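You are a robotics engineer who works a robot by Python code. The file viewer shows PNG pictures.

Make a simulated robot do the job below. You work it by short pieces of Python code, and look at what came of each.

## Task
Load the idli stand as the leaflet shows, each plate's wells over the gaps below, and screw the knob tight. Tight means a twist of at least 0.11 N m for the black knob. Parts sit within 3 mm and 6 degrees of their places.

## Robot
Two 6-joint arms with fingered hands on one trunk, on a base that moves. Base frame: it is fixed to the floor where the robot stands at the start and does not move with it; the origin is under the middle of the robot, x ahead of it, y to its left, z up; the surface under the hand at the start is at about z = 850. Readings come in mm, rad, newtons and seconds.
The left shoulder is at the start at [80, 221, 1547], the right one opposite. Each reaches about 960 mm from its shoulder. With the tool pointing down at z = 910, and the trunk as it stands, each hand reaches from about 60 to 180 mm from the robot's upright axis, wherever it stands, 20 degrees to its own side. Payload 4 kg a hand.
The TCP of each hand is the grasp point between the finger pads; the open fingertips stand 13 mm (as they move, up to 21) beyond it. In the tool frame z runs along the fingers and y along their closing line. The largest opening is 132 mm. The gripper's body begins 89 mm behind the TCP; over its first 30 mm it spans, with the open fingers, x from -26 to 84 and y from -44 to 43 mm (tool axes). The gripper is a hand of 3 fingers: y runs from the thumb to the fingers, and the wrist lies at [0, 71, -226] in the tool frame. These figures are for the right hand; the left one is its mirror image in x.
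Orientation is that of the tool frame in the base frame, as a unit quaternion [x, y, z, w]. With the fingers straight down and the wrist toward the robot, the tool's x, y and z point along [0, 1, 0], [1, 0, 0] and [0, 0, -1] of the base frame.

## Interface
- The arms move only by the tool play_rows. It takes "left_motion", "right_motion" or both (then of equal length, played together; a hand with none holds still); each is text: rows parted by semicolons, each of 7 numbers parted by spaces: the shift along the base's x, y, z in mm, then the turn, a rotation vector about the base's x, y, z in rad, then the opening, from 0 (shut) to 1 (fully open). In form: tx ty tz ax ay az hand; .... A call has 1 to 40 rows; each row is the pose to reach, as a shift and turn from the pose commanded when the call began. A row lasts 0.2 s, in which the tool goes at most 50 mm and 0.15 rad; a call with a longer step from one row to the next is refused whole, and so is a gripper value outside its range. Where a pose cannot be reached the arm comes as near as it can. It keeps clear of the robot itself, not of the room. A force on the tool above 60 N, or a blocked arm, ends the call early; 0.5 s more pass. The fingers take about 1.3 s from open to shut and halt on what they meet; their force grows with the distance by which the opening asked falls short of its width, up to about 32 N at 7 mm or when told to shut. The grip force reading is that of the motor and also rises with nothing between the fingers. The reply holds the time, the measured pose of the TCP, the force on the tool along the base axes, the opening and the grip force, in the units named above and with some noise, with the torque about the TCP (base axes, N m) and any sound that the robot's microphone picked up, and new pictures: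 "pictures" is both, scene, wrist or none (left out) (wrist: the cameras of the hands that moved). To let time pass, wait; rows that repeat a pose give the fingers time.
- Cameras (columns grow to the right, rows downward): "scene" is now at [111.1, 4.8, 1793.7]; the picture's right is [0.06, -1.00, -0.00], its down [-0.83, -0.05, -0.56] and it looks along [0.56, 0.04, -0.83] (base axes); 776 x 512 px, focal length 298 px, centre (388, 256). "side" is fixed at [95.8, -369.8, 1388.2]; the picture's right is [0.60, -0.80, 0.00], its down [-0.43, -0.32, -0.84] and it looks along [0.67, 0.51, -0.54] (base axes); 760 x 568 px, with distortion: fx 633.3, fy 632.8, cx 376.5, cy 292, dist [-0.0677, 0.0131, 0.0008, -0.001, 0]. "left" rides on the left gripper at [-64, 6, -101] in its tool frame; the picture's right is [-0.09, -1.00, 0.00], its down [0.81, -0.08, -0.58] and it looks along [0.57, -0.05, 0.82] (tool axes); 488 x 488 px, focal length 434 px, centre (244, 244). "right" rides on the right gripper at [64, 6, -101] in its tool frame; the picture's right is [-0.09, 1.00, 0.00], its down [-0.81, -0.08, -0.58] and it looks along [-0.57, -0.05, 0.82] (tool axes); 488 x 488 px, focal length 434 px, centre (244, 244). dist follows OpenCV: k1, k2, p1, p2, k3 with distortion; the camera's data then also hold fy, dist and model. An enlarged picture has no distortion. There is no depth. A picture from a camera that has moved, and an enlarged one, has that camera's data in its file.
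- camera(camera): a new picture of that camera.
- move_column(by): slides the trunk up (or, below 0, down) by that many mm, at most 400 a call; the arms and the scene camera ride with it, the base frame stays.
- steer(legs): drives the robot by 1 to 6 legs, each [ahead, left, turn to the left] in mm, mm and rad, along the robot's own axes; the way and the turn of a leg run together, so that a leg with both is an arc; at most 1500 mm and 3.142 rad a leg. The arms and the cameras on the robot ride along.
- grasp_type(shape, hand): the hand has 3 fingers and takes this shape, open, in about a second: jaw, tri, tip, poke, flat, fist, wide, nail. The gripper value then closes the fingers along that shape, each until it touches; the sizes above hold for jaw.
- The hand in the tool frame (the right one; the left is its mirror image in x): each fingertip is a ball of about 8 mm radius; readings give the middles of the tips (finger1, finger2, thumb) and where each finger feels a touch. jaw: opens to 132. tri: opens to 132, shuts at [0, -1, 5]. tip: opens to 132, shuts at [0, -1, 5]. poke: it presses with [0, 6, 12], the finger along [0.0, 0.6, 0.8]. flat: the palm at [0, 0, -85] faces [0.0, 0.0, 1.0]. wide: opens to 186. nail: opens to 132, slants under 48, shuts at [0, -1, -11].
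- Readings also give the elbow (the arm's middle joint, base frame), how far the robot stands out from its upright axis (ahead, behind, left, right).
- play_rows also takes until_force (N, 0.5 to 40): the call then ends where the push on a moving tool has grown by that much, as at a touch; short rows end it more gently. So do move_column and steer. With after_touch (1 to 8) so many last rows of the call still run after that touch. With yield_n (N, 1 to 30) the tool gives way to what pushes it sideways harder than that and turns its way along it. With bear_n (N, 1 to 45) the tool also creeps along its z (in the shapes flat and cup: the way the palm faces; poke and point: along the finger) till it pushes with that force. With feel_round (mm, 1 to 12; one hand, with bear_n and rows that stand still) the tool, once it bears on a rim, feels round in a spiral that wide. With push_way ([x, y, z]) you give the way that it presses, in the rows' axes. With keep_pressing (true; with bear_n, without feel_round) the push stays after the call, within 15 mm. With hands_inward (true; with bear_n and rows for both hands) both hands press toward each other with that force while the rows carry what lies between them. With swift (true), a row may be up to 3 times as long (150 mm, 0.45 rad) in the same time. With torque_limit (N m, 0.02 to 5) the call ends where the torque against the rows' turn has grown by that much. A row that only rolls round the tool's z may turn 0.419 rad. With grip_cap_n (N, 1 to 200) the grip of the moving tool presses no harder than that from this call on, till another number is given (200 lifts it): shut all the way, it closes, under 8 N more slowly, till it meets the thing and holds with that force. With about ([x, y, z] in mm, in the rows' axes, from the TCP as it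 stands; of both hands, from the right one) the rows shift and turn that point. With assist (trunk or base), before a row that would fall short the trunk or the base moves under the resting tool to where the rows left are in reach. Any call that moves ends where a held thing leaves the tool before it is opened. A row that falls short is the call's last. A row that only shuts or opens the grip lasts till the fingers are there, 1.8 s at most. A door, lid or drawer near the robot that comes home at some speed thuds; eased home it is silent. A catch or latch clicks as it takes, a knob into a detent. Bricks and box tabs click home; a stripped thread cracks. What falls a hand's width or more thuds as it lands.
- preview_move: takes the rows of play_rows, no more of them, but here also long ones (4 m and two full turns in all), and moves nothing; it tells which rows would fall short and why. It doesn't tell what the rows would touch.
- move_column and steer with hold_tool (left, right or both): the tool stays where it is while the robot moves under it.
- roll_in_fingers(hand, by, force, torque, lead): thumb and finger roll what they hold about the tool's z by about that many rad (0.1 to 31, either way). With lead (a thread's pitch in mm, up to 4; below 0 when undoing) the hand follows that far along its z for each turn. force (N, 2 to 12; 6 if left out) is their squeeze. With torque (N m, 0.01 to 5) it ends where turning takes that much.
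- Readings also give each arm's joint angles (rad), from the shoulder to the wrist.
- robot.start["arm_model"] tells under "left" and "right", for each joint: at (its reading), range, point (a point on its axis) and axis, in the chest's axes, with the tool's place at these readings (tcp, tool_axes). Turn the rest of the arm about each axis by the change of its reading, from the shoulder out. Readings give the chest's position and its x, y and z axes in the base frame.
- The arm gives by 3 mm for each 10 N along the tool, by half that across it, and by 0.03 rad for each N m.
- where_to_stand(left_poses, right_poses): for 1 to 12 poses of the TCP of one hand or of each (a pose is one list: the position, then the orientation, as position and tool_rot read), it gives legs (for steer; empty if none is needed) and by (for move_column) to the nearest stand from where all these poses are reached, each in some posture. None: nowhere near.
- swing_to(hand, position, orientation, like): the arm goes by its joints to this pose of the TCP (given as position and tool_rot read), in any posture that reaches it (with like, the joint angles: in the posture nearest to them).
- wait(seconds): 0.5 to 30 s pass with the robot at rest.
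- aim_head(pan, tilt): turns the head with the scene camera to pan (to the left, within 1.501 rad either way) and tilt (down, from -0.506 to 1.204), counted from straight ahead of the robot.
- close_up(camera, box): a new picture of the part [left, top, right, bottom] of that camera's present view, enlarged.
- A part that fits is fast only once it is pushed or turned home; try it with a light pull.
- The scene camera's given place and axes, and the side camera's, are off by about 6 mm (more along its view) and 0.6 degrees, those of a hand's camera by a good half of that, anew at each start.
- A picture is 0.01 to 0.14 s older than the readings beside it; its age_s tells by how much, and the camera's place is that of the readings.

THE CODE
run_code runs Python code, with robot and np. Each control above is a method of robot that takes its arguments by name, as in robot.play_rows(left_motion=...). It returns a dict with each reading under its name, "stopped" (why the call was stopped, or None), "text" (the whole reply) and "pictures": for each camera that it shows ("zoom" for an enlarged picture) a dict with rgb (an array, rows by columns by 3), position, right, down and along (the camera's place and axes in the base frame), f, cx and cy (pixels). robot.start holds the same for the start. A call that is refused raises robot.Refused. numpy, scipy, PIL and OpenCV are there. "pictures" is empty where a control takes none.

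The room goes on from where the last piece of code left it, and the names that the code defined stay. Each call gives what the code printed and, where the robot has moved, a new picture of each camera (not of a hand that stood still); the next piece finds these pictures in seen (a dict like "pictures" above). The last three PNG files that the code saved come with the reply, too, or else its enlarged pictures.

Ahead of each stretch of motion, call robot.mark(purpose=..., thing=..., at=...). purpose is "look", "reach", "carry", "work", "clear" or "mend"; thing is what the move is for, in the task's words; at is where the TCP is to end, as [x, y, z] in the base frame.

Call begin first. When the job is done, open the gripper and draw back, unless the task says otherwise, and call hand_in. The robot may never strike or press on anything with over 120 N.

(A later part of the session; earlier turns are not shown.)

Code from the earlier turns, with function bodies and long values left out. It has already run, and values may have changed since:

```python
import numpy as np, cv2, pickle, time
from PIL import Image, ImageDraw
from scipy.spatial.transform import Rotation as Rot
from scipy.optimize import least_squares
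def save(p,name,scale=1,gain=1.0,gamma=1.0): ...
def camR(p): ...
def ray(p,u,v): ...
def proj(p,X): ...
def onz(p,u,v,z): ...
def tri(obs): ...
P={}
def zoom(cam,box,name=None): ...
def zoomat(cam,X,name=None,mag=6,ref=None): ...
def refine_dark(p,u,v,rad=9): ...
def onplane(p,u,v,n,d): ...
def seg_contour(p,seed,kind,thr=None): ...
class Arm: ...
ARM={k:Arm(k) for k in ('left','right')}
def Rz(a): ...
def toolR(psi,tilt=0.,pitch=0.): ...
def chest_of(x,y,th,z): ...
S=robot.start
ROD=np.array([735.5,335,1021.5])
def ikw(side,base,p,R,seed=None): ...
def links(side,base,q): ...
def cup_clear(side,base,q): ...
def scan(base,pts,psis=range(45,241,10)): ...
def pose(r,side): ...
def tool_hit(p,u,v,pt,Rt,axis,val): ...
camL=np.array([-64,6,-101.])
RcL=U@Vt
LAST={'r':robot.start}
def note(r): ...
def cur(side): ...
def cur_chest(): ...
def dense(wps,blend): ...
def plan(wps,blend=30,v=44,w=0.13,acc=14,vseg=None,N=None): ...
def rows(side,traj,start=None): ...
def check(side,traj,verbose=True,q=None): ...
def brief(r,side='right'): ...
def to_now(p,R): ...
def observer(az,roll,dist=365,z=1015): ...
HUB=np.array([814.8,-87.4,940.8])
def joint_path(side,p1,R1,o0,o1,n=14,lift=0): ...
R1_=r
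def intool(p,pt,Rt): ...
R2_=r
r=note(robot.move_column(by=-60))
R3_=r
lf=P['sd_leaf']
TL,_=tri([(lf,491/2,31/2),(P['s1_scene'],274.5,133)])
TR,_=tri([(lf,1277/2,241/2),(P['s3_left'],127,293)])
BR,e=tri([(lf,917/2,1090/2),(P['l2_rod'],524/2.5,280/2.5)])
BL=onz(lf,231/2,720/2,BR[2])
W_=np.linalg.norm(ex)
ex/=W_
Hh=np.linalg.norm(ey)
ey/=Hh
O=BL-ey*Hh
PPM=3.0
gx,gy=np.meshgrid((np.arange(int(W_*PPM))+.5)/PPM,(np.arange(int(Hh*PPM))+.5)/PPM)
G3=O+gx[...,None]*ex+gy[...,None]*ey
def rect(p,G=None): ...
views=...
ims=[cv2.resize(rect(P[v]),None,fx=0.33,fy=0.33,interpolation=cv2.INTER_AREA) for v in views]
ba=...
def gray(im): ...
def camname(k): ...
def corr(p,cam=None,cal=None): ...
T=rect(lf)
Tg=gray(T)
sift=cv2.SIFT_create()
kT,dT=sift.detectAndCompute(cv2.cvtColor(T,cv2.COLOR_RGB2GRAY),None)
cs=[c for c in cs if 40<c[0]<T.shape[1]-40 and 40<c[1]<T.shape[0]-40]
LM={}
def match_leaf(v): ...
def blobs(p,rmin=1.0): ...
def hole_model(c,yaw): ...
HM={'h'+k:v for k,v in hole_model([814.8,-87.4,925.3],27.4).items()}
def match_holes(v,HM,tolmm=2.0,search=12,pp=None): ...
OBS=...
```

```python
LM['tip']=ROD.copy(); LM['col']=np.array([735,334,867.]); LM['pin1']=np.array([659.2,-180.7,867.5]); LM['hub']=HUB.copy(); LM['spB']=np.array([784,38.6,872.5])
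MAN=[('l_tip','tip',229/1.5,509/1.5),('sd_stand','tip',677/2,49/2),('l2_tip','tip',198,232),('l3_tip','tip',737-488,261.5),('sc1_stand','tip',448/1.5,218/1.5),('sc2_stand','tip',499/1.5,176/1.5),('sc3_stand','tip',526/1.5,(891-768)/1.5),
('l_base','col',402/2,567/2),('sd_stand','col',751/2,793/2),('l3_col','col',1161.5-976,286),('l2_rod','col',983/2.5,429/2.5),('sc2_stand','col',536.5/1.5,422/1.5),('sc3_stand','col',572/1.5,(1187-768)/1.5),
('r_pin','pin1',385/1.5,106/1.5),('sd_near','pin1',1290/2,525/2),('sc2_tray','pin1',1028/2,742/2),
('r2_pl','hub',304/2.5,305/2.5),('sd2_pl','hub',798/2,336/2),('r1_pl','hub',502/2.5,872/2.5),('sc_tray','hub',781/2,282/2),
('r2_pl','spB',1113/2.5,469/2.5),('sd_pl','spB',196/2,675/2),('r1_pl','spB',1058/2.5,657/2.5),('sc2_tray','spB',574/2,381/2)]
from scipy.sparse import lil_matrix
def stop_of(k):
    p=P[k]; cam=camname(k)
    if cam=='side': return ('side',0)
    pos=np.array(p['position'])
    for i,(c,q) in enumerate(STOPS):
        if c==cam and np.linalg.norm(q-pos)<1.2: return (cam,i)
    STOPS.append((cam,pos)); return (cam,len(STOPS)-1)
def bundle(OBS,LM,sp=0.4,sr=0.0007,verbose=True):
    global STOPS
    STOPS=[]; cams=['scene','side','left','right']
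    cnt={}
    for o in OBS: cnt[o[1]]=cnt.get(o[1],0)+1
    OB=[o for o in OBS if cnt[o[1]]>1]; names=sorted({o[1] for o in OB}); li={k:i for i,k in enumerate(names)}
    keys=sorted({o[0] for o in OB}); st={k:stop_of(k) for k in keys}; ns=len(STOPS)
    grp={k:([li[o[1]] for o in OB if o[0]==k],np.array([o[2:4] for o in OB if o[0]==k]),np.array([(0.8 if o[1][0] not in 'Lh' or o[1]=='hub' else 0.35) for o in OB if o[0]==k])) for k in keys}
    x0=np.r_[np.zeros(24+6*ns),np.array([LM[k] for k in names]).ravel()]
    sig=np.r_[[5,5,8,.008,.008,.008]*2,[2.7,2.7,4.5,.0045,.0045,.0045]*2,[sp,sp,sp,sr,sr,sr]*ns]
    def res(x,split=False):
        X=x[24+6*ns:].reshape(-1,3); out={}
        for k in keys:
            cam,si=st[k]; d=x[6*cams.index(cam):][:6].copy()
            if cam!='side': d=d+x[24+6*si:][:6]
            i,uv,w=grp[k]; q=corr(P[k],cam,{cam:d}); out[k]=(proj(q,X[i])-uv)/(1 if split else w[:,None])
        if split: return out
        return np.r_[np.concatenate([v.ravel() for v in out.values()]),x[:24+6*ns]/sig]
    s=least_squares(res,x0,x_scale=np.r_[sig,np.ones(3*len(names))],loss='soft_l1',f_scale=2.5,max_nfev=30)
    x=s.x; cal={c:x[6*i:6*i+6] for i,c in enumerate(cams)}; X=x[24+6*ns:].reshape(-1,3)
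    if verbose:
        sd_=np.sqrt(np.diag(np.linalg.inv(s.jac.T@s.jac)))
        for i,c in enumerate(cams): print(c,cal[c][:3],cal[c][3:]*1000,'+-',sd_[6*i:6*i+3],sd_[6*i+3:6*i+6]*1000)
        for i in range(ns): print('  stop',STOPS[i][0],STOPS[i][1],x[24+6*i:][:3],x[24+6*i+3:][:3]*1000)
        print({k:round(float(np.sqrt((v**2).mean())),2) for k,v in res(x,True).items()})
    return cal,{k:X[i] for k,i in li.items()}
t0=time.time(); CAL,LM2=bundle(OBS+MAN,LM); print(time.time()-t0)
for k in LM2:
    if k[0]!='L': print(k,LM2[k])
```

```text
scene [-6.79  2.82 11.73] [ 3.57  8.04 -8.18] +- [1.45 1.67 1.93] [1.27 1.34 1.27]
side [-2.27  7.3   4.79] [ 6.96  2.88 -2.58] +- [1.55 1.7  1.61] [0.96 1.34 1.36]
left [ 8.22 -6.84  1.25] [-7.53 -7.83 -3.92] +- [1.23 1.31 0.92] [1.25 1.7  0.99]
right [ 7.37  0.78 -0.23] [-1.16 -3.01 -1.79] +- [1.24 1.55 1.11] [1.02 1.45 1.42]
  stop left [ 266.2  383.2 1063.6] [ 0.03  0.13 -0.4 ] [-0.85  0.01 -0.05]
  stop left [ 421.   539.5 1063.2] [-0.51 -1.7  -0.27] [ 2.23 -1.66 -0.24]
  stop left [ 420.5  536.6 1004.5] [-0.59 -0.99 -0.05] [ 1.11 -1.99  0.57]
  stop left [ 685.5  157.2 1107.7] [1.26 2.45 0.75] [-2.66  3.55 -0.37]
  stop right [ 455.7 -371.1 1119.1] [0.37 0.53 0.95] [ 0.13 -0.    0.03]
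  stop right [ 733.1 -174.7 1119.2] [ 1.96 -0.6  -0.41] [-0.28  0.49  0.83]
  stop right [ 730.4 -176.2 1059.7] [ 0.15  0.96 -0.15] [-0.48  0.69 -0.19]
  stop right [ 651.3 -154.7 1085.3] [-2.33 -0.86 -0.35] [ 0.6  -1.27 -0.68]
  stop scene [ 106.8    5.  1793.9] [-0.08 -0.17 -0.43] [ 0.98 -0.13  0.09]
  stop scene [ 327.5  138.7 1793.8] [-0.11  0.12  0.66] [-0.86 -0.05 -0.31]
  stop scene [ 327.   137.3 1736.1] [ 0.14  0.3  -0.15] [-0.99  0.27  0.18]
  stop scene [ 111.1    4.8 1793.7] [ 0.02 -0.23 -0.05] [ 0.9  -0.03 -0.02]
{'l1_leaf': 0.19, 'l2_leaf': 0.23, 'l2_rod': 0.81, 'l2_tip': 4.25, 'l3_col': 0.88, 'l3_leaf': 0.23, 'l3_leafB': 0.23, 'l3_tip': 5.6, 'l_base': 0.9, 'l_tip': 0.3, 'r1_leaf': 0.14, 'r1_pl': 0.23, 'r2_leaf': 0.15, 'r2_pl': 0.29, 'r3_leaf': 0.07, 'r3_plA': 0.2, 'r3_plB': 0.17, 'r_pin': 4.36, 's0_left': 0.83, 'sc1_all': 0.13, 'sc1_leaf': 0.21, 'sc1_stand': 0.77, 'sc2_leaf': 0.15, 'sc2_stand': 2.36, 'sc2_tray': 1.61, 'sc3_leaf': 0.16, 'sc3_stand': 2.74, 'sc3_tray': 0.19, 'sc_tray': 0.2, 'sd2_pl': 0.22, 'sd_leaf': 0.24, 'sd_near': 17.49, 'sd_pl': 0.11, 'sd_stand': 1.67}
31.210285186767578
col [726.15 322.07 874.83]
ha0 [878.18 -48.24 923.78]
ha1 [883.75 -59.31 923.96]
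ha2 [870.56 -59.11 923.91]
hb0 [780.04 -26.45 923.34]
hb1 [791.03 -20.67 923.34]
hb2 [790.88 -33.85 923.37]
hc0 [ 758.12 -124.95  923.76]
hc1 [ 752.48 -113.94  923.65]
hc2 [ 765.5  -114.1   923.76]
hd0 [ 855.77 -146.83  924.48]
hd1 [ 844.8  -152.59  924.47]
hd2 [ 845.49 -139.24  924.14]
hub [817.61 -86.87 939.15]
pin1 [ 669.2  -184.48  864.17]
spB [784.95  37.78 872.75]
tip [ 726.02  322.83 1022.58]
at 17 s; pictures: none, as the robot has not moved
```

```python
ba2=r'''
CAMS=['scene','side','left','right']
def corr(p,cam=None,cal=None,odo=None):
    cal=CAL if cal is None else cal; cam=cam or p['cam']; d=cal[cam]; R=camR(p)
    q=dict(p); pos=np.array(p['position'])+R@d[:3]; R2=R@Rot.from_rotvec(d[3:6]).as_matrix()
    if odo is not None:
        Q=Rz(odo[2]); c=np.array([223.,117,0]); pos=Q@(pos-c)+c+np.array([odo[0],odo[1],0]); R2=Q@R2
    q['position']=pos; q['right'],q['down'],q['along']=R2[:,0],R2[:,1],R2[:,2]
    if len(d)>6:
        q['f']=p['f']*(1+d[6])
        if 'fy' in p: q['fy']=p['fy']*(1+d[6])
    return q
def bundle(OBS,LM,sp=0.3,sr=0.0005,sf=1e-5,so=1e-3,verbose=True,early=()):
    global STOPS
    STOPS=[]; cnt={}
    for o in OBS: cnt[o[1]]=cnt.get(o[1],0)+1
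    OB=[o for o in OBS if cnt[o[1]]>1]; names=sorted({o[1] for o in OB}); li={k:i for i,k in enumerate(names)}
    keys=sorted({o[0] for o in OB}); st={k:stop_of(k) for k in keys}; ns=len(STOPS); NC=31; NP=NC+6*ns
    grp={k:(np.array([li[o[1]] for o in OB if o[0]==k]),np.array([o[2:4] for o in OB if o[0]==k]),np.array([(0.8 if (o[1][0] not in 'Lh' or o[1]=='hub') else 0.35) for o in OB if o[0]==k])) for k in keys}
    x=np.r_[np.zeros(NP),np.array([LM[k] for k in names]).ravel()]
    sig=np.r_[[4,4,8,.007,.007,.007,sf]*2,[2.3,2.3,4.5,.004,.004,.004,sf]*2,[so,so,so*0.001],[sp,sp,sp,sr,sr,sr]*ns]
    def view(k,x):
        cam,si=st[k]; d=x[7*CAMS.index(cam):][:7].copy()
        if cam!='side': d[:6]+=x[NC+6*si:][:6]
        return corr(P[k],cam,{cam:d},x[28:31] if k in early else None)
    for it in range(12):
        Js=[];rs=[];out={}; X=x[NP:].reshape(-1,3)
        for k in keys:
            i,uv,w=grp[k]; q=view(k,x); f0=proj(q,X[i]); r=f0-uv; out[k]=r; J=np.zeros((len(i),2,len(x))); cam,si=st[k]
            cols=list(range(7*CAMS.index(cam),7*CAMS.index(cam)+7))+([] if cam=='side' else list(range(NC+6*si,NC+6*si+6)))+([28,29,30] if k in early else [])
            for c in cols:
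                h=1e-6; x2=x.copy(); x2[c]+=h; J[:,:,c]=(proj(view(k,x2),X[i])-f0)/h
            for a in range(3):
                e=np.zeros(3); e[a]=1e-4; J[np.arange(len(i)),:,NP+3*i+a]=(proj(q,X[i]+e)-f0)/1e-4
            ww=1/w/np.sqrt(np.sqrt(1+(np.linalg.norm(r,axis=1)/w/2.5)**2)) if it>2 else 1/w
            Js.append((J*ww[:,None,None]).reshape(-1,len(x))); rs.append((r*ww[:,None]).ravel())
        Jp=np.zeros((NP,len(x))); Jp[np.arange(NP),np.arange(NP)]=1/sig
        J=np.vstack(Js+[Jp]); r=np.r_[np.concatenate(rs),x[:NP]/sig]; A=J.T@J; D=1/np.sqrt(np.diag(A)); Ai=np.linalg.inv(A*D*D[:,None])*D*D[:,None]
        x=x-Ai@(J.T@r)
    cal={c:x[7*i:7*i+7] for i,c in enumerate(CAMS)}; X=x[NP:].reshape(-1,3); sd_=np.sqrt(np.diag(Ai))
    if verbose:
        print('cost obs %.0f (n %d) prior cam %.1f stops %.1f'%((r[:-NP]**2).sum(),len(r)-NP,(r[-NP:][:NC]**2).sum(),(r[-NP:][NC:]**2).sum()),'odo',x[28:30],x[30]*1000)
        for i,c in enumerate(CAMS): print(c,cal[c][:3],cal[c][3:]*1000,'+-',sd_[7*i:7*i+3],sd_[7*i+3:7*i+7]*1000)
        if verbose>1:
            for i in range(ns): print('  stop',STOPS[i][0],STOPS[i][1],x[NC+6*i:][:3],x[NC+6*i+3:][:3]*1000)
        print({k:round(float(np.sqrt((v**2).mean())),2) for k,v in out.items() if np.sqrt((v**2).mean())>0.5})
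    return cal,{k:X[i] for k,i in li.items()},x[28:31]
'''
open('ba2.py','w').write(ba2); exec(ba2)
EARLY=[k for k in P if not any(t_ in k for t_ in ('2_','3_')) or camname(k)=='side']
print(EARLY)
MAN2=[(k,(l+'0' if (l in('tip','col') and k in EARLY) else l),u,v) for k,l,u,v in MAN]; LM['tip0']=LM['tip'];LM['col0']=LM['col']
for kw in [dict(),dict(so=10),dict(sf=0.01),dict(so=10,sf=0.01),dict(sp=2,sr=0.003)]:
    print('=====',kw); cal,lm,odo=bundle(OBS+MAN2,LM,early=EARLY,verbose=2 if 'sp' in kw else 1,**kw)
    print({k:lm[k].round(1) for k in ('tip0','tip','col0','col','hub','pin1')})
```

```text
['s0_scene', 's0_right', 's0_left', 's0_side', 'sc_tray', 'sd_pl', 'sd_near', 'l_tip', 'l_base', 'sd_stand', 'sd_rh', 'r_pin', 'sc_shelf', 'sc_shelfL', 'sc_floor', 'sc_all', 'sd_left', 'sc_rh', 'sd_lh', 's1_scene', 's1_right', 's1_left', 'sd_leaf', 'r1_pl', 'l1_rh', 'sc1_stand', 'sc1_all', 'l1_pl', 'l1_near', 'r1_pins', 'sd1_stand', 'sc1_leaf', 'r1_leaf', 'l1_leaf', 'sc1_rh', 'sc1_lh', 'sd1_rh', 's2_side', 'sd2_pl', 'sd2_near', 'sd2_far', 's3_side']
===== {}
cost obs 57 (n 1016) prior cam 20.3 stops 37.9 odo [-0.  0.] -2.1227720019364684e-06
scene [1.28 0.18 7.06] [ 4.89  2.73 -4.04 -0.  ] +- [1.   1.13 1.35] [1.01 1.02 0.76 0.01]
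side [ 2.38  5.77 -1.16] [ 4.98  2.74  4.45 -0.  ] +- [0.85 0.96 1.07] [0.71 0.91 1.   0.01]
left [ 3.44 -6.12  0.45] [-6.28  2.2  -3.23  0.  ] +- [0.7  0.67 0.57] [0.83 0.99 0.72 0.01]
right [ 0.95 -0.23 -0.36] [-0.91 -2.87  4.75 -0.  ] +- [0.42 0.8  0.73] [0.71 0.99 1.01 0.01]
{'l2_rod': 0.6, 'l2_tip': 1.05, 'l3_col': 0.56, 'l3_tip': 1.39, 'sc2_stand': 0.68, 'sc3_stand': 1.0}
{'tip0': array([ 730.8,  321.1, 1024.4]), 'tip': array([ 731.1,  321.2, 1024.1]), 'col0': array([730.7, 321.2, 873.8]), 'col': array([730.2, 322. , 873.7]), 'hub': array([824.6, -90.6, 935.2]), 'pin1': array([ 667. , -184.7,  861.6])}
===== {'so': 10}
cost obs 54 (n 1016) prior cam 15.1 stops 36.1 odo [-1.76 -0.07] -0.44898680112177314
scene [-0.58 -0.77  1.29] [ 5.87  4.27 -2.27 -0.  ] +- [1.16 1.24 2.41] [1.06 1.12 0.92 0.01]
side [ 0.5   3.59 -5.16] [ 5.77  4.89  4.98 -0.  ] +- [1.03 1.25 1.73] [0.75 1.14 1.02 0.01]
left [ 1.33 -4.   -1.93] [-4.92  0.69 -2.37 -0.  ] +- [1.03 0.96 0.98] [0.93 1.1  0.77 0.01]
right [ 1.72  1.79 -3.69] [-1.71 -5.05  5.39 -0.  ] +- [0.53 1.07 1.31] [0.75 1.19 1.03 0.01]
{'l2_rod': 0.61, 'l2_tip': 0.98, 'l3_col': 0.52, 'l3_tip': 1.49, 'sc2_stand': 0.63, 'sc3_stand': 0.98}
{'tip0': array([ 730.1,  321.9, 1027.9]), 'tip': array([ 730.5,  322. , 1027.5]), 'col0': array([730.2, 321.9, 876.8]), 'col': array([729.8, 322.8, 876.7]), 'hub': array([823.6, -91.4, 938.3]), 'pin1': array([ 665.6, -185.2,  863.9])}
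===== {'sf': 0.01}
cost obs 56 (n 1016) prior cam 19.0 stops 38.3 odo [-0.  0.] -1.4963975044232465e-06
scene [ 1.45 -0.31  6.65] [ 4.86  2.73 -3.96 -0.57] +- [1.15 1.24 2.59] [1.06 1.12 0.76 2.5 ]
side [2.33 4.86 0.03] [ 4.62  2.97  4.4  -2.13] +- [0.86 1.19 1.99] [0.77 0.95 1.01 1.98]
left [ 3.17 -5.95 -0.75] [-6.46  1.57 -3.1   1.9 ] +- [0.73 0.7  1.43] [0.87 1.25 0.74 2.66]
right [ 0.93  0.44 -0.67] [-0.62 -3.31  4.72 -1.04] +- [0.42 0.99 0.91] [0.77 1.04 1.02 1.24]
{'l2_rod': 0.61, 'l2_tip': 1.04, 'l3_col': 0.55, 'l3_tip': 1.4, 'sc2_stand': 0.64, 'sc3_stand': 0.96}
{'tip0': array([ 730.8,  321. , 1025.3]), 'tip': array([ 731.2,  321.1, 1024.8]), 'col0': array([730.8, 321.2, 874.4]), 'col': array([730.4, 322. , 874.2]), 'hub': array([824.7, -90.8, 936. ]), 'pin1': array([ 666.9, -184.9,  862.5])}
===== {'so': 10, 'sf': 0.01}
cost obs 53 (n 1016) prior cam 14.4 stops 35.8 odo [-1.81 -0.09] -0.46997864393906386
scene [-0.69 -0.91  1.48] [ 5.76  4.29 -2.25 -0.64] +- [1.34 1.3  3.28] [1.1  1.22 0.93 2.53]
side [ 0.43  3.39 -3.87] [ 5.53  4.94  4.91 -1.74] +- [1.06 1.31 2.47] [0.83 1.15 1.04 1.99]
left [ 1.25 -3.83 -1.57] [-4.75  0.94 -2.41 -1.29] +- [1.04 1.02 1.48] [1.03 1.32 0.78 3.01]
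right [ 1.73  1.83 -3.55] [-1.53 -5.2   5.39 -0.73] +- [0.53 1.11 1.36] [0.82 1.22 1.04 1.28]
{'l2_rod': 0.6, 'l2_tip': 0.98, 'l3_col': 0.52, 'l3_tip': 1.51, 'sc2_stand': 0.65, 'sc3_stand': 1.0}
{'tip0': array([ 730.1,  322.1, 1027.9]), 'tip': array([ 730.5,  322.1, 1027.5]), 'col0': array([730.2, 322.1, 876.7]), 'col': array([729.8, 322.9, 876.7]), 'hub': array([823.6, -91.4, 938.3]), 'pin1': array([ 665.5, -185.2,  863.9])}
===== {'sp': 2, 'sr': 0.003}
cost obs 38 (n 1016) prior cam 10.4 stops 5.7 odo [-0. -0.] -3.830677693604409e-07
scene [ 0.1  -1.62  2.76] [ 4.97  3.03 -2.97 -0.  ] +- [1.92 1.98 3.12] [2.26 2.26 2.21 0.01]
side [ 1.1   3.17 -4.29] [ 5.08  3.67  5.11 -0.  ] +- [1.64 1.76 2.61] [1.66 1.82 1.75 0.01]
left [ 1.   -3.05 -1.29] [-4.86  1.94 -2.5   0.  ] +- [1.46 1.42 1.68] [1.93 2.09 1.95 0.01]
right [ 1.12  1.58 -2.2 ] [-1.   -3.14  4.37 -0.  ] +- [1.15 1.47 1.76] [2.08 2.23 2.15 0.01]
  stop left [ 266.2  383.2 1063.6] [ 0.35 -0.61 -0.58] [-0.39 -0.5  -1.21]
  stop left [ 421.   539.5 1063.2] [-0.75 -1.5   0.65] [-1.67  1.36 -0.7 ]
  stop left [ 420.5  536.6 1004.5] [ 0.44  0.34 -0.07] [-0.24  0.49 -0.98]
  stop left [ 685.5  157.2 1107.7] [ 0.71 -0.53 -0.24] [-0.43 -0.25  1.48]
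  stop right [ 455.7 -371.1 1119.1] [ 0.73  0.17 -0.93] [ 0.55 -0.74  1.05]
  stop right [ 733.1 -174.7 1119.2] [0.69 0.41 0.19] [-1.17 -1.34  0.47]
  stop right [ 730.4 -176.2 1059.7] [-1.24  1.52  0.85] [-0.48 -0.01  0.81]
  stop right [ 651.3 -154.7 1085.3] [ 0.67 -0.91 -0.54] [0.54 0.32 0.12]
  stop scene [ 106.8    5.  1793.9] [-0.06  0.07 -0.38] [ 0.03  0.51 -0.2 ]
  stop scene [ 327.5  138.7 1793.8] [ 0.1  -0.72  0.49] [ 0.31 -0.38 -0.27]
  stop scene [ 327.   137.3 1736.1] [-0.1  -0.16  0.2 ] [ 0.2  -0.01 -0.18]
  stop scene [ 111.1    4.8 1793.7] [ 0.09  0.41 -0.14] [0.38 0.43 0.11]
{'l3_col': 0.66, 'sc2_stand': 0.63, 'sc3_stand': 0.99}
{'tip0': array([ 731.3,  322.4, 1027.8]), 'tip': array([ 731.6,  322.4, 1027.4]), 'col0': array([731.3, 322.6, 876.6]), 'col': array([730.9, 323.3, 876.6]), 'hub': array([825.1, -90.4, 938. ]), 'pin1': array([ 667.8, -184.2,  863.3])}
at 17 s; pictures: none, as the robot has not moved
```

```python
for i in range(6):
    z=zoom('right',[0,40,220,260]); b=blobs(z); print(z['position'],np.round(np.array(z['along'])*1000,1),np.round(np.array(z['right'])*1000,1),b[:2,:2].ravel(),z['age_s'])
for k in ('s2_right','r2_pl','r2_leaf','s3_right','r3_plA','r3_plB','r3_leaf','s2_left','l2_rod','l2_leaf','l2_tip','s3_left','l3_leaf','l3_tip','l3_col'):
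    z=P[k]; print(k,z['position'],np.round(np.array(z['along'])*1000,1),np.round(np.array(z['right'])*1000,1))
print(R3_['text'])
print(R3_['right_tool_rot'])
```

```text
[ 730.4 -176.2 1059.7] [ 526.   651.7 -546.4] [-761.2  647.2   39.3] [ 81.18 106.16 412.18 271.96] 0.05
[ 730.4 -176.2 1059.7] [ 526.   651.7 -546.4] [-761.2  647.2   39.3] [ 81.2  106.14 412.04 271.86] 0.05
[ 730.4 -176.2 1059.7] [ 526.   651.7 -546.4] [-761.2  647.2   39.3] [ 81.18 106.16 411.95 271.82] 0.05
[ 730.4 -176.2 1059.7] [ 526.   651.7 -546.4] [-761.2  647.2   39.3] [ 81.21 106.17 411.85 271.85] 0.05
[ 730.4 -176.2 1059.7] [ 526.   651.7 -546.4] [-761.2  647.2   39.3] [ 81.18 106.16 412.12 271.93] 0.05
[ 730.4 -176.2 1059.7] [ 526.   651.7 -546.4] [-761.2  647.2   39.3] [ 81.18 106.16 412.06 271.83] 0.05
s2_right [ 733.1 -174.7 1119.2] [ 523.8  652.6 -547.6] [-762.5  645.8   40.3]
r2_pl [ 733.1 -174.7 1119.2] [ 523.8  652.6 -547.6] [-762.5  645.8   40.3]
r2_leaf [ 733.1 -174.7 1119.2] [ 523.8  652.6 -547.6] [-762.5  645.8   40.3]
s3_right [ 730.4 -176.2 1059.7] [ 526.   651.7 -546.4] [-761.2  647.2   39.3]
r3_plA [ 730.4 -176.2 1059.7] [ 526.   651.7 -546.4] [-761.2  647.2   39.3]
r3_plB [ 730.4 -176.2 1059.7] [ 526.   651.7 -546.4] [-761.2  647.2   39.3]
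r3_leaf [ 730.4 -176.2 1059.7] [ 526.   651.7 -546.4] [-761.2  647.2   39.3]
s2_left [ 421.   539.5 1063.2] [ 805.3 -577.1 -135.8] [ 144.5  413.1 -899.2]
l2_rod [ 421.   539.5 1063.2] [ 805.3 -577.1 -135.8] [ 144.5  413.1 -899.2]
l2_leaf [ 421.   539.5 1063.2] [ 805.3 -577.1 -135.8] [ 144.5  413.1 -899.2]
l2_tip [ 421.   539.5 1063.2] [ 805.3 -577.1 -135.8] [ 144.5  413.1 -899.2]
s3_left [ 420.5  536.6 1004.5] [ 805.2 -577.3 -136. ] [ 144.9  413.8 -898.7]
l3_leaf [ 420.5  536.6 1004.5] [ 805.2 -577.3 -136. ] [ 144.9  413.8 -898.7]
l3_tip [ 420.5  536.6 1004.5] [ 805.2 -577.3 -136. ] [ 144.9  413.8 -898.7]
l3_col [ 420.5  536.6 1004.5] [ 805.2 -577.3 -136. ] [ 144.9  413.8 -898.7]
time_s: 16.5
left_position: [513.7, 463.6, 985.7]
left_tool_rot: [0.822, -0.008, 0.206, 0.531]
left_wrist_force: [0.0, -0.6, 0.1]
left_torque: [-0.05, 0.01, 0.0]
left_opening: 131.8
left_grip_force: 0.0
left_shape: jaw
left_fingertips: [[-11.9, 74.0, 4.7], [12.3, 73.9, 5.6], [0.2, -74.5, 4.9]]
left_joint angles: [0.899, -0.148, 0.0, 1.871, 0.597, -1.847, -2.375]
left_elbow: [256.9, 331.3, 1110.9]
right_position: [793.2, -99.5, 992.1]
right_tool_rot: [-0.45, 0.873, 0.088, 0.167]
right_wrist_force: [-0.1, 0.2, 0.3]
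right_torque: [0.03, -0.01, 0.02]
right_opening: 47.2
right_grip_force: 0.0
right_shape: tip
right_fingertips: [[12.4, 31.3, 4.8], [-11.7, 32.3, 4.9], [0.2, -32.8, 4.0]]
right_joint angles: [0.274, -0.052, 0.0, 1.997, -0.068, -1.169, -2.487]
right_elbow: [354.3, -94.3, 1113.7]
trunk travel left (down, up): [-740.0, 100.0]
robot x, y, heading: [223.7, 116.4, 0.166]
stands out: [575.0, 290.0, 543.0, 398.0]
chest position: [224.5, 115.1, 1488.7]
chest axes: [[0.9862, 0.1653, -0.0021], [-0.1653, 0.9863, -0.0003], [0.002, 0.0006, 1.0]]
head pan, tilt: [0.063, 0.976]
stops so far: 1
[-0.45, 0.873, 0.088, 0.167]
at 17 s; pictures: 093_zoom.png, 094_zoom.png, 095_zoom.png
```

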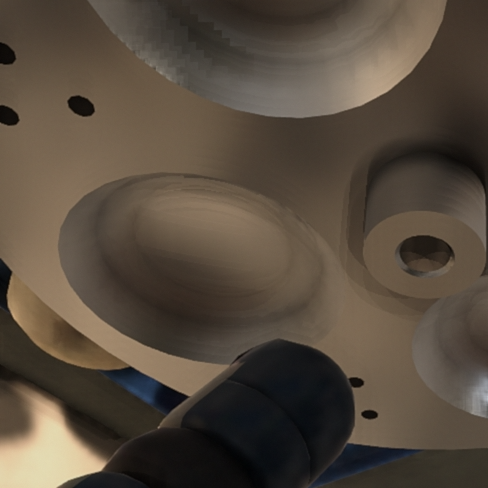

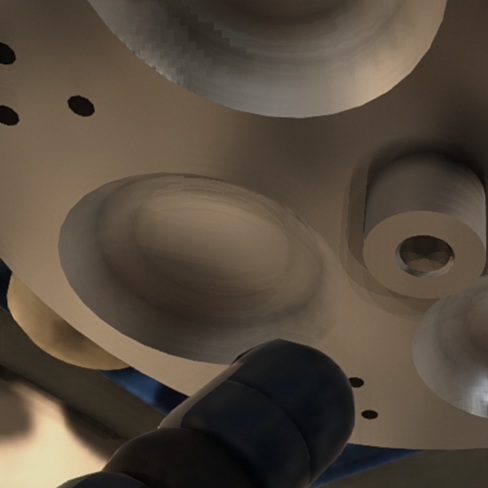

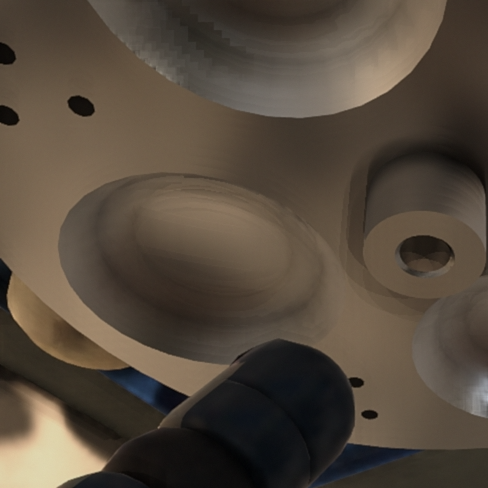

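```python
RS={0:S,1:R1_,2:R2_,3:R3_}
for side in ('right','left'):
    for i in range(4):
        p,R=pose(RS[i],side); c=P['s%d_%s'%(i,side)]; Rn=R.T@camR(c)
        if i==0: Rn0=Rn
        print(side,i,R.T@(c['position']-p),Rot.from_matrix(Rn0.T@Rn).as_rotvec()*1000)
for i in range(4):
    r=RS[i]; C=np.array(r['chest axes']).T; c=P['s%d_scene'%i]; Rn=C.T@camR(c)
    if i==0: Rn0=Rn
    print('scene',i,C.T@(c['position']-r['chest position']),Rot.from_matrix(Rn0.T@Rn).as_rotvec()*1000, r['robot x, y, heading'])
    for side in ('right','left'):
        p,R=ARM[side].fk(r[side+'_joint angles']); pp,RR=pose(r,side); print('    fk',side,pp-(C@p+r['chest position']),Rot.from_matrix(RR@(C@R).T).as_rotvec()*1000)
```

```text
right 0 [ 63.21   4.84 -98.01] [0. 0. 0.]
right 1 [ 65.39   4.35 -99.74] [ 1.15 -4.84  4.09]
right 2 [ 65.43   5.49 -99.09] [ 0.69 -0.59  4.38]
right 3 [ 66.81   6.94 -99.42] [-0.77 -2.77  4.53]
left 0 [-63.6    5.31 -99.87] [0. 0. 0.]
left 1 [ -62.86    6.51 -101.34] [0.44 1.4  1.51]
left 2 [ -63.12    6.19 -102.55] [1.23 1.42 1.97]
left 3 [ -63.75    6.13 -101.33] [ 2.18  2.36 -0.39]
scene 0 [104.07   6.1  245.9 ] [-0. -0. -0.] [-0.1, -1.2, 0.001]
    fk right [ 4.03  2.31 -0.99] [ 0.38  4.   -1.18]
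    fk left [ 4.28  1.32 -2.65] [-0.08  3.45  0.03]
scene 1 [104.05   4.35 247.15] [ 0.05 -0.    0.02] [-0.1, -1.2, 0.001]
    fk right [ 3.58  0.3  -1.25] [-0.24  1.58  2.09]
    fk left [ 3.6  -0.87 -1.31] [ 1.1   3.5  -1.37]
scene 2 [104.41   4.64 246.57] [ 0.14 -0.05 -0.02] [223.4, 116.7, 0.168]
    fk right [ 5.84  0.08 -0.76] [-2.98 -0.31 -0.58]
    fk left [ 4.46  1.19 -2.67] [0.13 5.05 0.72]
scene 3 [104.24   4.88 247.62] [-0.01  0.07  0.01] [223.7, 116.4, 0.166]
    fk right [ 3.31  0.41 -1.65] [-4.26  5.32  1.08]
    fk left [ 3.33  0.32 -0.77] [0.81 1.37 2.03]
at 17 s; pictures: none, as the robot has not moved
```

```python
RcR=np.array([[-0.09,1,0],[-0.81,-0.08,-0.58],[-0.57,-0.05,0.82]]).T; U,_,Vt=np.linalg.svd(RcR); RcR=U@Vt
MOUNT={'right':(np.array([64,6,-101.]),RcR),'left':(camL,RcL)}
def from_tcp(p,side,r):
    pt,Rt=pose(r,side); q=dict(p); q['given']={k:p[k] for k in('position','right','down','along')} if 'given' not in p else p['given']
    q['position']=pt+Rt@MOUNT[side][0]; R=Rt@MOUNT[side][1]; q['right'],q['down'],q['along']=R[:,0],R[:,1],R[:,2]; q['cam']=side; return q
P_given=dict(P); P_tcp=dict(P)
for k in P:
    c=camname(k)
    if c in MOUNT:
        i=int(np.argmin([np.linalg.norm(P['s%d_%s'%(j,c)]['position']-P[k]['position']) for j in range(4)])); P_tcp[k]=from_tcp(P[k],c,RS[i])
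for nm,PP in (('given',P_given),('tcp',P_tcp)):
    P=PP; print('=====',nm); cal,lm,odo=bundle(OBS+MAN,LM,early=EARLY,verbose=2,sp=0.4,sr=0.001)
    print({k:lm[k].round(1) for k in ('tip','col','hub','pin1')})
```

```text
===== given
cost obs 55 (n 1016) prior cam 18.6 stops 27.3 odo [-0.  0.] -1.6075961560569726e-06
scene [0.69 0.26 6.58] [ 5.24  3.34 -4.25 -0.  ] +- [0.97 1.19 1.59] [1.15 1.05 0.93 0.01]
side [ 1.85  5.28 -1.61] [ 4.9   3.35  3.92 -0.  ] +- [0.93 1.1  1.25] [0.84 0.98 0.89 0.01]
left [ 3.09 -5.84  0.23] [-6.06  1.87 -3.55  0.  ] +- [0.74 0.74 0.7 ] [0.91 1.13 0.8  0.01]
right [ 1.16  0.26 -0.81] [-0.78 -3.4   4.08 -0.  ] +- [0.47 0.89 0.84] [0.97 1.18 1.08 0.01]
  stop left [ 266.2  383.2 1063.6] [-0.   -0.01 -0.09] [-0.37 -0.22 -0.27]
  stop left [ 421.   539.5 1063.2] [-0.46 -0.65  0.26] [-0.14  0.18 -0.38]
  stop left [ 420.5  536.6 1004.5] [ 0.27  0.52 -0.13] [ 0.09 -0.06 -0.37]
  stop left [ 685.5  157.2 1107.7] [ 0.28 -0.04 -0.05] [0.04 0.21 0.8 ]
  stop right [ 455.7 -371.1 1119.1] [ 0.32 -0.23 -0.29] [ 0.55 -0.04  0.18]
  stop right [ 733.1 -174.7 1119.2] [ 0.64 -0.34 -0.09] [-0.53 -0.47  0.19]
  stop right [ 730.4 -176.2 1059.7] [-1.06  0.73  0.46] [-0.32  0.12 -0.19]
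  stop right [ 651.3 -154.7 1085.3] [ 0.14 -0.15 -0.09] [0.25 0.18 0.07]
  stop scene [ 106.8    5.  1793.9] [ 0.03  0.02 -0.11] [ 0.03  0.24 -0.08]
  stop scene [ 327.5  138.7 1793.8] [-0.04 -0.11  0.22] [ 0.2  -0.33 -0.16]
  stop scene [ 327.   137.3 1736.1] [-0.02  0.07 -0.08] [-0.18 -0.14 -0.01]
  stop scene [ 111.1    4.8 1793.7] [ 0.04  0.02 -0.01] [0.06 0.29 0.16]
{'l2_tip': 0.85, 'l3_col': 0.7, 'l3_tip': 1.15, 'l_base': 0.89, 'sc2_stand': 0.86, 'sc3_stand': 1.25}
{'tip': array([ 731. ,  321.3, 1024.7]), 'col': array([730.8, 321.6, 874. ]), 'hub': array([824.6, -90.7, 935.9]), 'pin1': array([ 667.1, -184.7,  862.1])}
===== tcp
cost obs 49 (n 1016) prior cam 15.1 stops 32.4 odo [-0. -0.] -2.744590425923375e-06
scene [-1.96  0.61  4.92] [ 7.53  5.59 -4.47 -0.  ] +- [0.97 1.19 1.59] [1.15 1.05 0.93 0.01]
side [-0.6   3.68 -2.19] [ 6.03  5.93  2.04 -0.  ] +- [0.93 1.1  1.25] [0.84 0.98 0.89 0.01]
left [ 2.26 -3.64 -0.18] [-3.64  0.42 -3.23 -0.  ] +- [0.73 0.74 0.7 ] [0.91 1.13 0.8  0.01]
right [ 1.69  0.56 -1.82] [-0.46 -7.69  2.22 -0.  ] +- [0.47 0.89 0.84] [0.97 1.18 1.08 0.01]
  stop left [ 265.34  383.03 1062.64] [-0.17  0.3  -0.13] [-1.39 -0.61  0.71]
  stop left [ 420.74  538.04 1062.19] [-0.57 -0.01 -0.1 ] [-0.8   0.16  0.86]
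  stop left [ 420.41  536.32 1004.18] [0.3  0.26 0.06] [ 0.95  0.74 -1.31]
  stop left [ 685.57  156.8  1109.02] [ 0.51 -0.66  0.16] [ 1.02 -0.27 -0.46]
  stop right [ 455.11 -369.36 1120.8 ] [-0.44  0.13 -0.15] [ 1.01 -2.21  0.02]
  stop right [ 733.05 -173.9  1121.5 ] [ 0.63 -0.08  0.35] [-0.14  1.3  -0.14]
  stop right [ 732.35 -175.1  1062.2 ] [-0.16  0.07 -0.15] [-1.07  0.39  0.26]
  stop right [ 652.47 -153.92 1088.28] [ 0.03 -0.1  -0.06] [0.17 0.04 0.01]
  stop scene [ 106.8    5.  1793.9] [-0.01  0.09 -0.15] [-0.02  0.05  0.09]
  stop scene [ 327.5  138.7 1793.8] [-0.02 -0.14  0.23] [ 0.27 -0.17 -0.26]
  stop scene [ 327.   137.3 1736.1] [ 0.02 -0.01 -0.04] [-0.05  0.13 -0.14]
  stop scene [ 111.1    4.8 1793.7] [ 0.    0.06 -0.02] [-0.04  0.11  0.22]
{'l2_tip': 0.61, 'l3_col': 0.66, 'l3_tip': 1.16, 'l_base': 0.69, 'sc2_stand': 0.82, 'sc3_stand': 1.2}
{'tip': array([ 731.4,  321.9, 1027.1]), 'col': array([731.6, 322. , 876.4]), 'hub': array([824.7, -90.2, 939.2]), 'pin1': array([ 667.9, -184. ,  864.6])}
at 17 s; pictures: none, as the robot has not moved
```

```python
def mix(a,b,w=0.5):
    q=dict(b); q['position']=(1-w)*np.array(a['position'])+w*np.array(b['position'])
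    for k in ('right','down','along'): q[k]=(1-w)*np.array(a[k])+w*np.array(b[k])
    return q
P_mix={k:(mix(P_given[k],P_tcp[k]) if camname(k) in MOUNT else P_given[k]) for k in P_given}
P=P_mix; CAL,LM2,_=bundle(OBS+MAN,LM,early=EARLY,verbose=2,sp=0.4,sr=0.001)
print({k:LM2[k].round(1) for k in ('tip','col','hub','pin1','spB')})
Xh=np.array([LM2[k] for k in HM]); c=Xh.mean(0); print('holes centre',c,'radii',np.linalg.norm(Xh-c,axis=1).round(2),'z',Xh[:,2].round(2))
print('ang',np.rad2deg(np.arctan2(*(Xh-c)[:,1::-1].T)).round(1))
```

```text
cost obs 51 (n 1016) prior cam 15.7 stops 19.1 odo [-0. -0.] -2.1728436549683767e-06
scene [-0.63  0.44  5.76] [ 6.39  4.46 -4.35 -0.  ] +- [0.97 1.19 1.59] [1.15 1.05 0.93 0.01]
side [ 0.62  4.49 -1.9 ] [ 5.47  4.64  2.98 -0.  ] +- [0.93 1.1  1.25] [0.84 0.98 0.89 0.01]
left [ 2.68 -4.74  0.03] [-4.85  1.15 -3.39 -0.  ] +- [0.73 0.74 0.7 ] [0.91 1.13 0.8  0.01]
right [ 1.42  0.4  -1.32] [-0.62 -5.55  3.15 -0.  ] +- [0.47 0.89 0.84] [0.97 1.18 1.08 0.01]
  stop left [ 265.77  383.11 1063.12] [-0.08  0.15 -0.11] [-0.88 -0.41  0.22]
  stop left [ 420.87  538.77 1062.69] [-0.51 -0.33  0.08] [-0.48  0.17  0.24]
  stop left [ 420.45  536.46 1004.34] [ 0.29  0.39 -0.03] [ 0.53  0.34 -0.84]
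  stop left [ 685.54  157.   1108.36] [ 0.39 -0.35  0.06] [ 0.53 -0.03  0.17]
  stop right [ 455.4  -370.23 1119.95] [-0.06 -0.05 -0.22] [ 0.78 -1.13  0.1 ]
  stop right [ 733.07 -174.3  1120.35] [ 0.63 -0.21  0.13] [-0.34  0.41  0.02]
  stop right [ 731.37 -175.65 1060.95] [-0.61  0.4   0.15] [-0.69  0.26  0.04]
  stop right [ 651.88 -154.31 1086.79] [ 0.08 -0.13 -0.07] [0.21 0.11 0.04]
  stop scene [ 106.8    5.  1793.9] [ 0.01  0.06 -0.13] [0.01 0.14 0.  ]
  stop scene [ 327.5  138.7 1793.8] [-0.03 -0.12  0.22] [ 0.23 -0.25 -0.21]
  stop scene [ 327.   137.3 1736.1] [-0.    0.03 -0.06] [-0.12 -0.01 -0.07]
  stop scene [ 111.1    4.8 1793.7] [ 0.02  0.04 -0.02] [0.01 0.2  0.19]
{'l2_tip': 0.7, 'l3_col': 0.68, 'l3_tip': 1.15, 'l_base': 0.79, 'sc2_stand': 0.84, 'sc3_stand': 1.22}
{'tip': array([ 731.2,  321.6, 1025.9]), 'col': array([731.2, 321.8, 875.2]), 'hub': array([824.6, -90.5, 937.5]), 'pin1': array([ 667.5, -184.3,  863.3]), 'spB': array([791.7,  35.7, 871.1])}
holes centre [824.77 -90.37 922.45] radii [72.14 72.04 59.94 72.   72.05 60.04 72.01 71.96 60.07 71.98 72.02 60.1 ] z [922.35 922.39 922.47 922.4  922.38 922.39 922.51 922.48 922.52 922.56 922.57 922.43]
ang [  32.3   22.3   27.4  122.3  112.3  117.3 -147.7 -157.6 -152.6  -57.8  -67.8  -62.6]
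at 17 s; pictures: none, as the robot has not moved
```

```python
cam2=r'''
def shot(cam,box=None,name=None,at=None,mag=6):
    """calibrated picture (zoom if box or at is given)"""
    if at is not None:
        ref=shot(cam); u,v=proj(ref,at)[0]; Hh_,W=ref['rgb'].shape[:2]; w=W/mag/2; h=Hh_/mag/2
        u=np.clip(u,w,W-w); v=np.clip(v,h,Hh_-h); box=[u-w,v-h,u+w,v+h]
    p=zoom(cam,box) if box is not None else dict(robot.camera(camera=cam)['pictures'][cam],cam=cam)
    if cam in MOUNT: p=mix(p,from_tcp(p,cam,LAST['r']))
    if name: P[name]=p
    return corr(p,cam)
def circ(c,r,nrm=(0,0,1),n_=90):
    nrm=np.array(nrm,float); nrm/=np.linalg.norm(nrm); a=np.cross(nrm,[1,0,0.]) if abs(nrm[0])<0.9 else np.cross(nrm,[0,1.,0]); a/=np.linalg.norm(a); b=np.cross(nrm,a)
    t=np.linspace(0,2*np.pi,n_,endpoint=False); return np.array(c)+r*(np.cos(t)[:,None]*a+np.sin(t)[:,None]*b)
def ball(p,c,r,n_=60):
    d=np.array(c)-p['position']; L=np.linalg.norm(d); return circ(c-d/L*r*r/L,r*np.sqrt(1-r*r/L/L),d,n_)
def over(p,sets,name,scale=2,gamma=0.75,gain=1.0,up=False):
    a=np.clip(255*(np.clip(np.asarray(p['rgb'])*gain,0,255)/255.)**gamma,0,255).astype(np.uint8)
    im=Image.fromarray(a).resize((int(a.shape[1]*scale),int(a.shape[0]*scale)),Image.LANCZOS); dr=ImageDraw.Draw(im)
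    cols=['red','cyan','yellow','magenta','lime','orange','white','blue']
    for i,X in enumerate(sets):
        for u,v in proj(p,X)*scale: dr.ellipse([u-1.5,v-1.5,u+0.5,v+0.5],fill=cols[i%8])
    if up:
        ang=np.rad2deg(np.arctan2(p['right'][2],-p['down'][2])); im=im.rotate(ang,resample=Image.BICUBIC)
    if name: im.save(name)
    return np.asarray(im)
def tips(r=None,side='right'):
    r=LAST['r'] if r is None else r; p,R=pose(r,side); return np.array(r[side+'_fingertips'])@R.T+p
'''
open('cam2.py','w').write(cam2); exec(cam2)
ROD=np.array([731.2,321.7,1025.9]); COL=875.2; HUB=np.array([824.75,-90.4,937.45])
z=shot('right',[90,90,430,330]); over(z,[ball(z,c,8) for c in tips()]+[circ(HUB,11.25),circ(HUB,5.5),circ(HUB-[0,0,15],11.25)],'a.png',2.5)
z=shot('left',[60,30,220,190]); over(z,[ball(z,c,8) for c in tips()]+[circ(HUB,11.25),circ(HUB-[0,0,15],84,n_=200),circ(HUB-[0,0,28],11.25)],'b.png',2.5,up=True)
z=shot('side',[465,200,592,295]); over(z,[ball(z,c,8) for c in tips()]+[circ(HUB,11.25),circ(HUB-[0,0,15],84,n_=200)],'c.png',1.6)
```

```text
at 17 s; pictures: a.png, b.png, c.png
```

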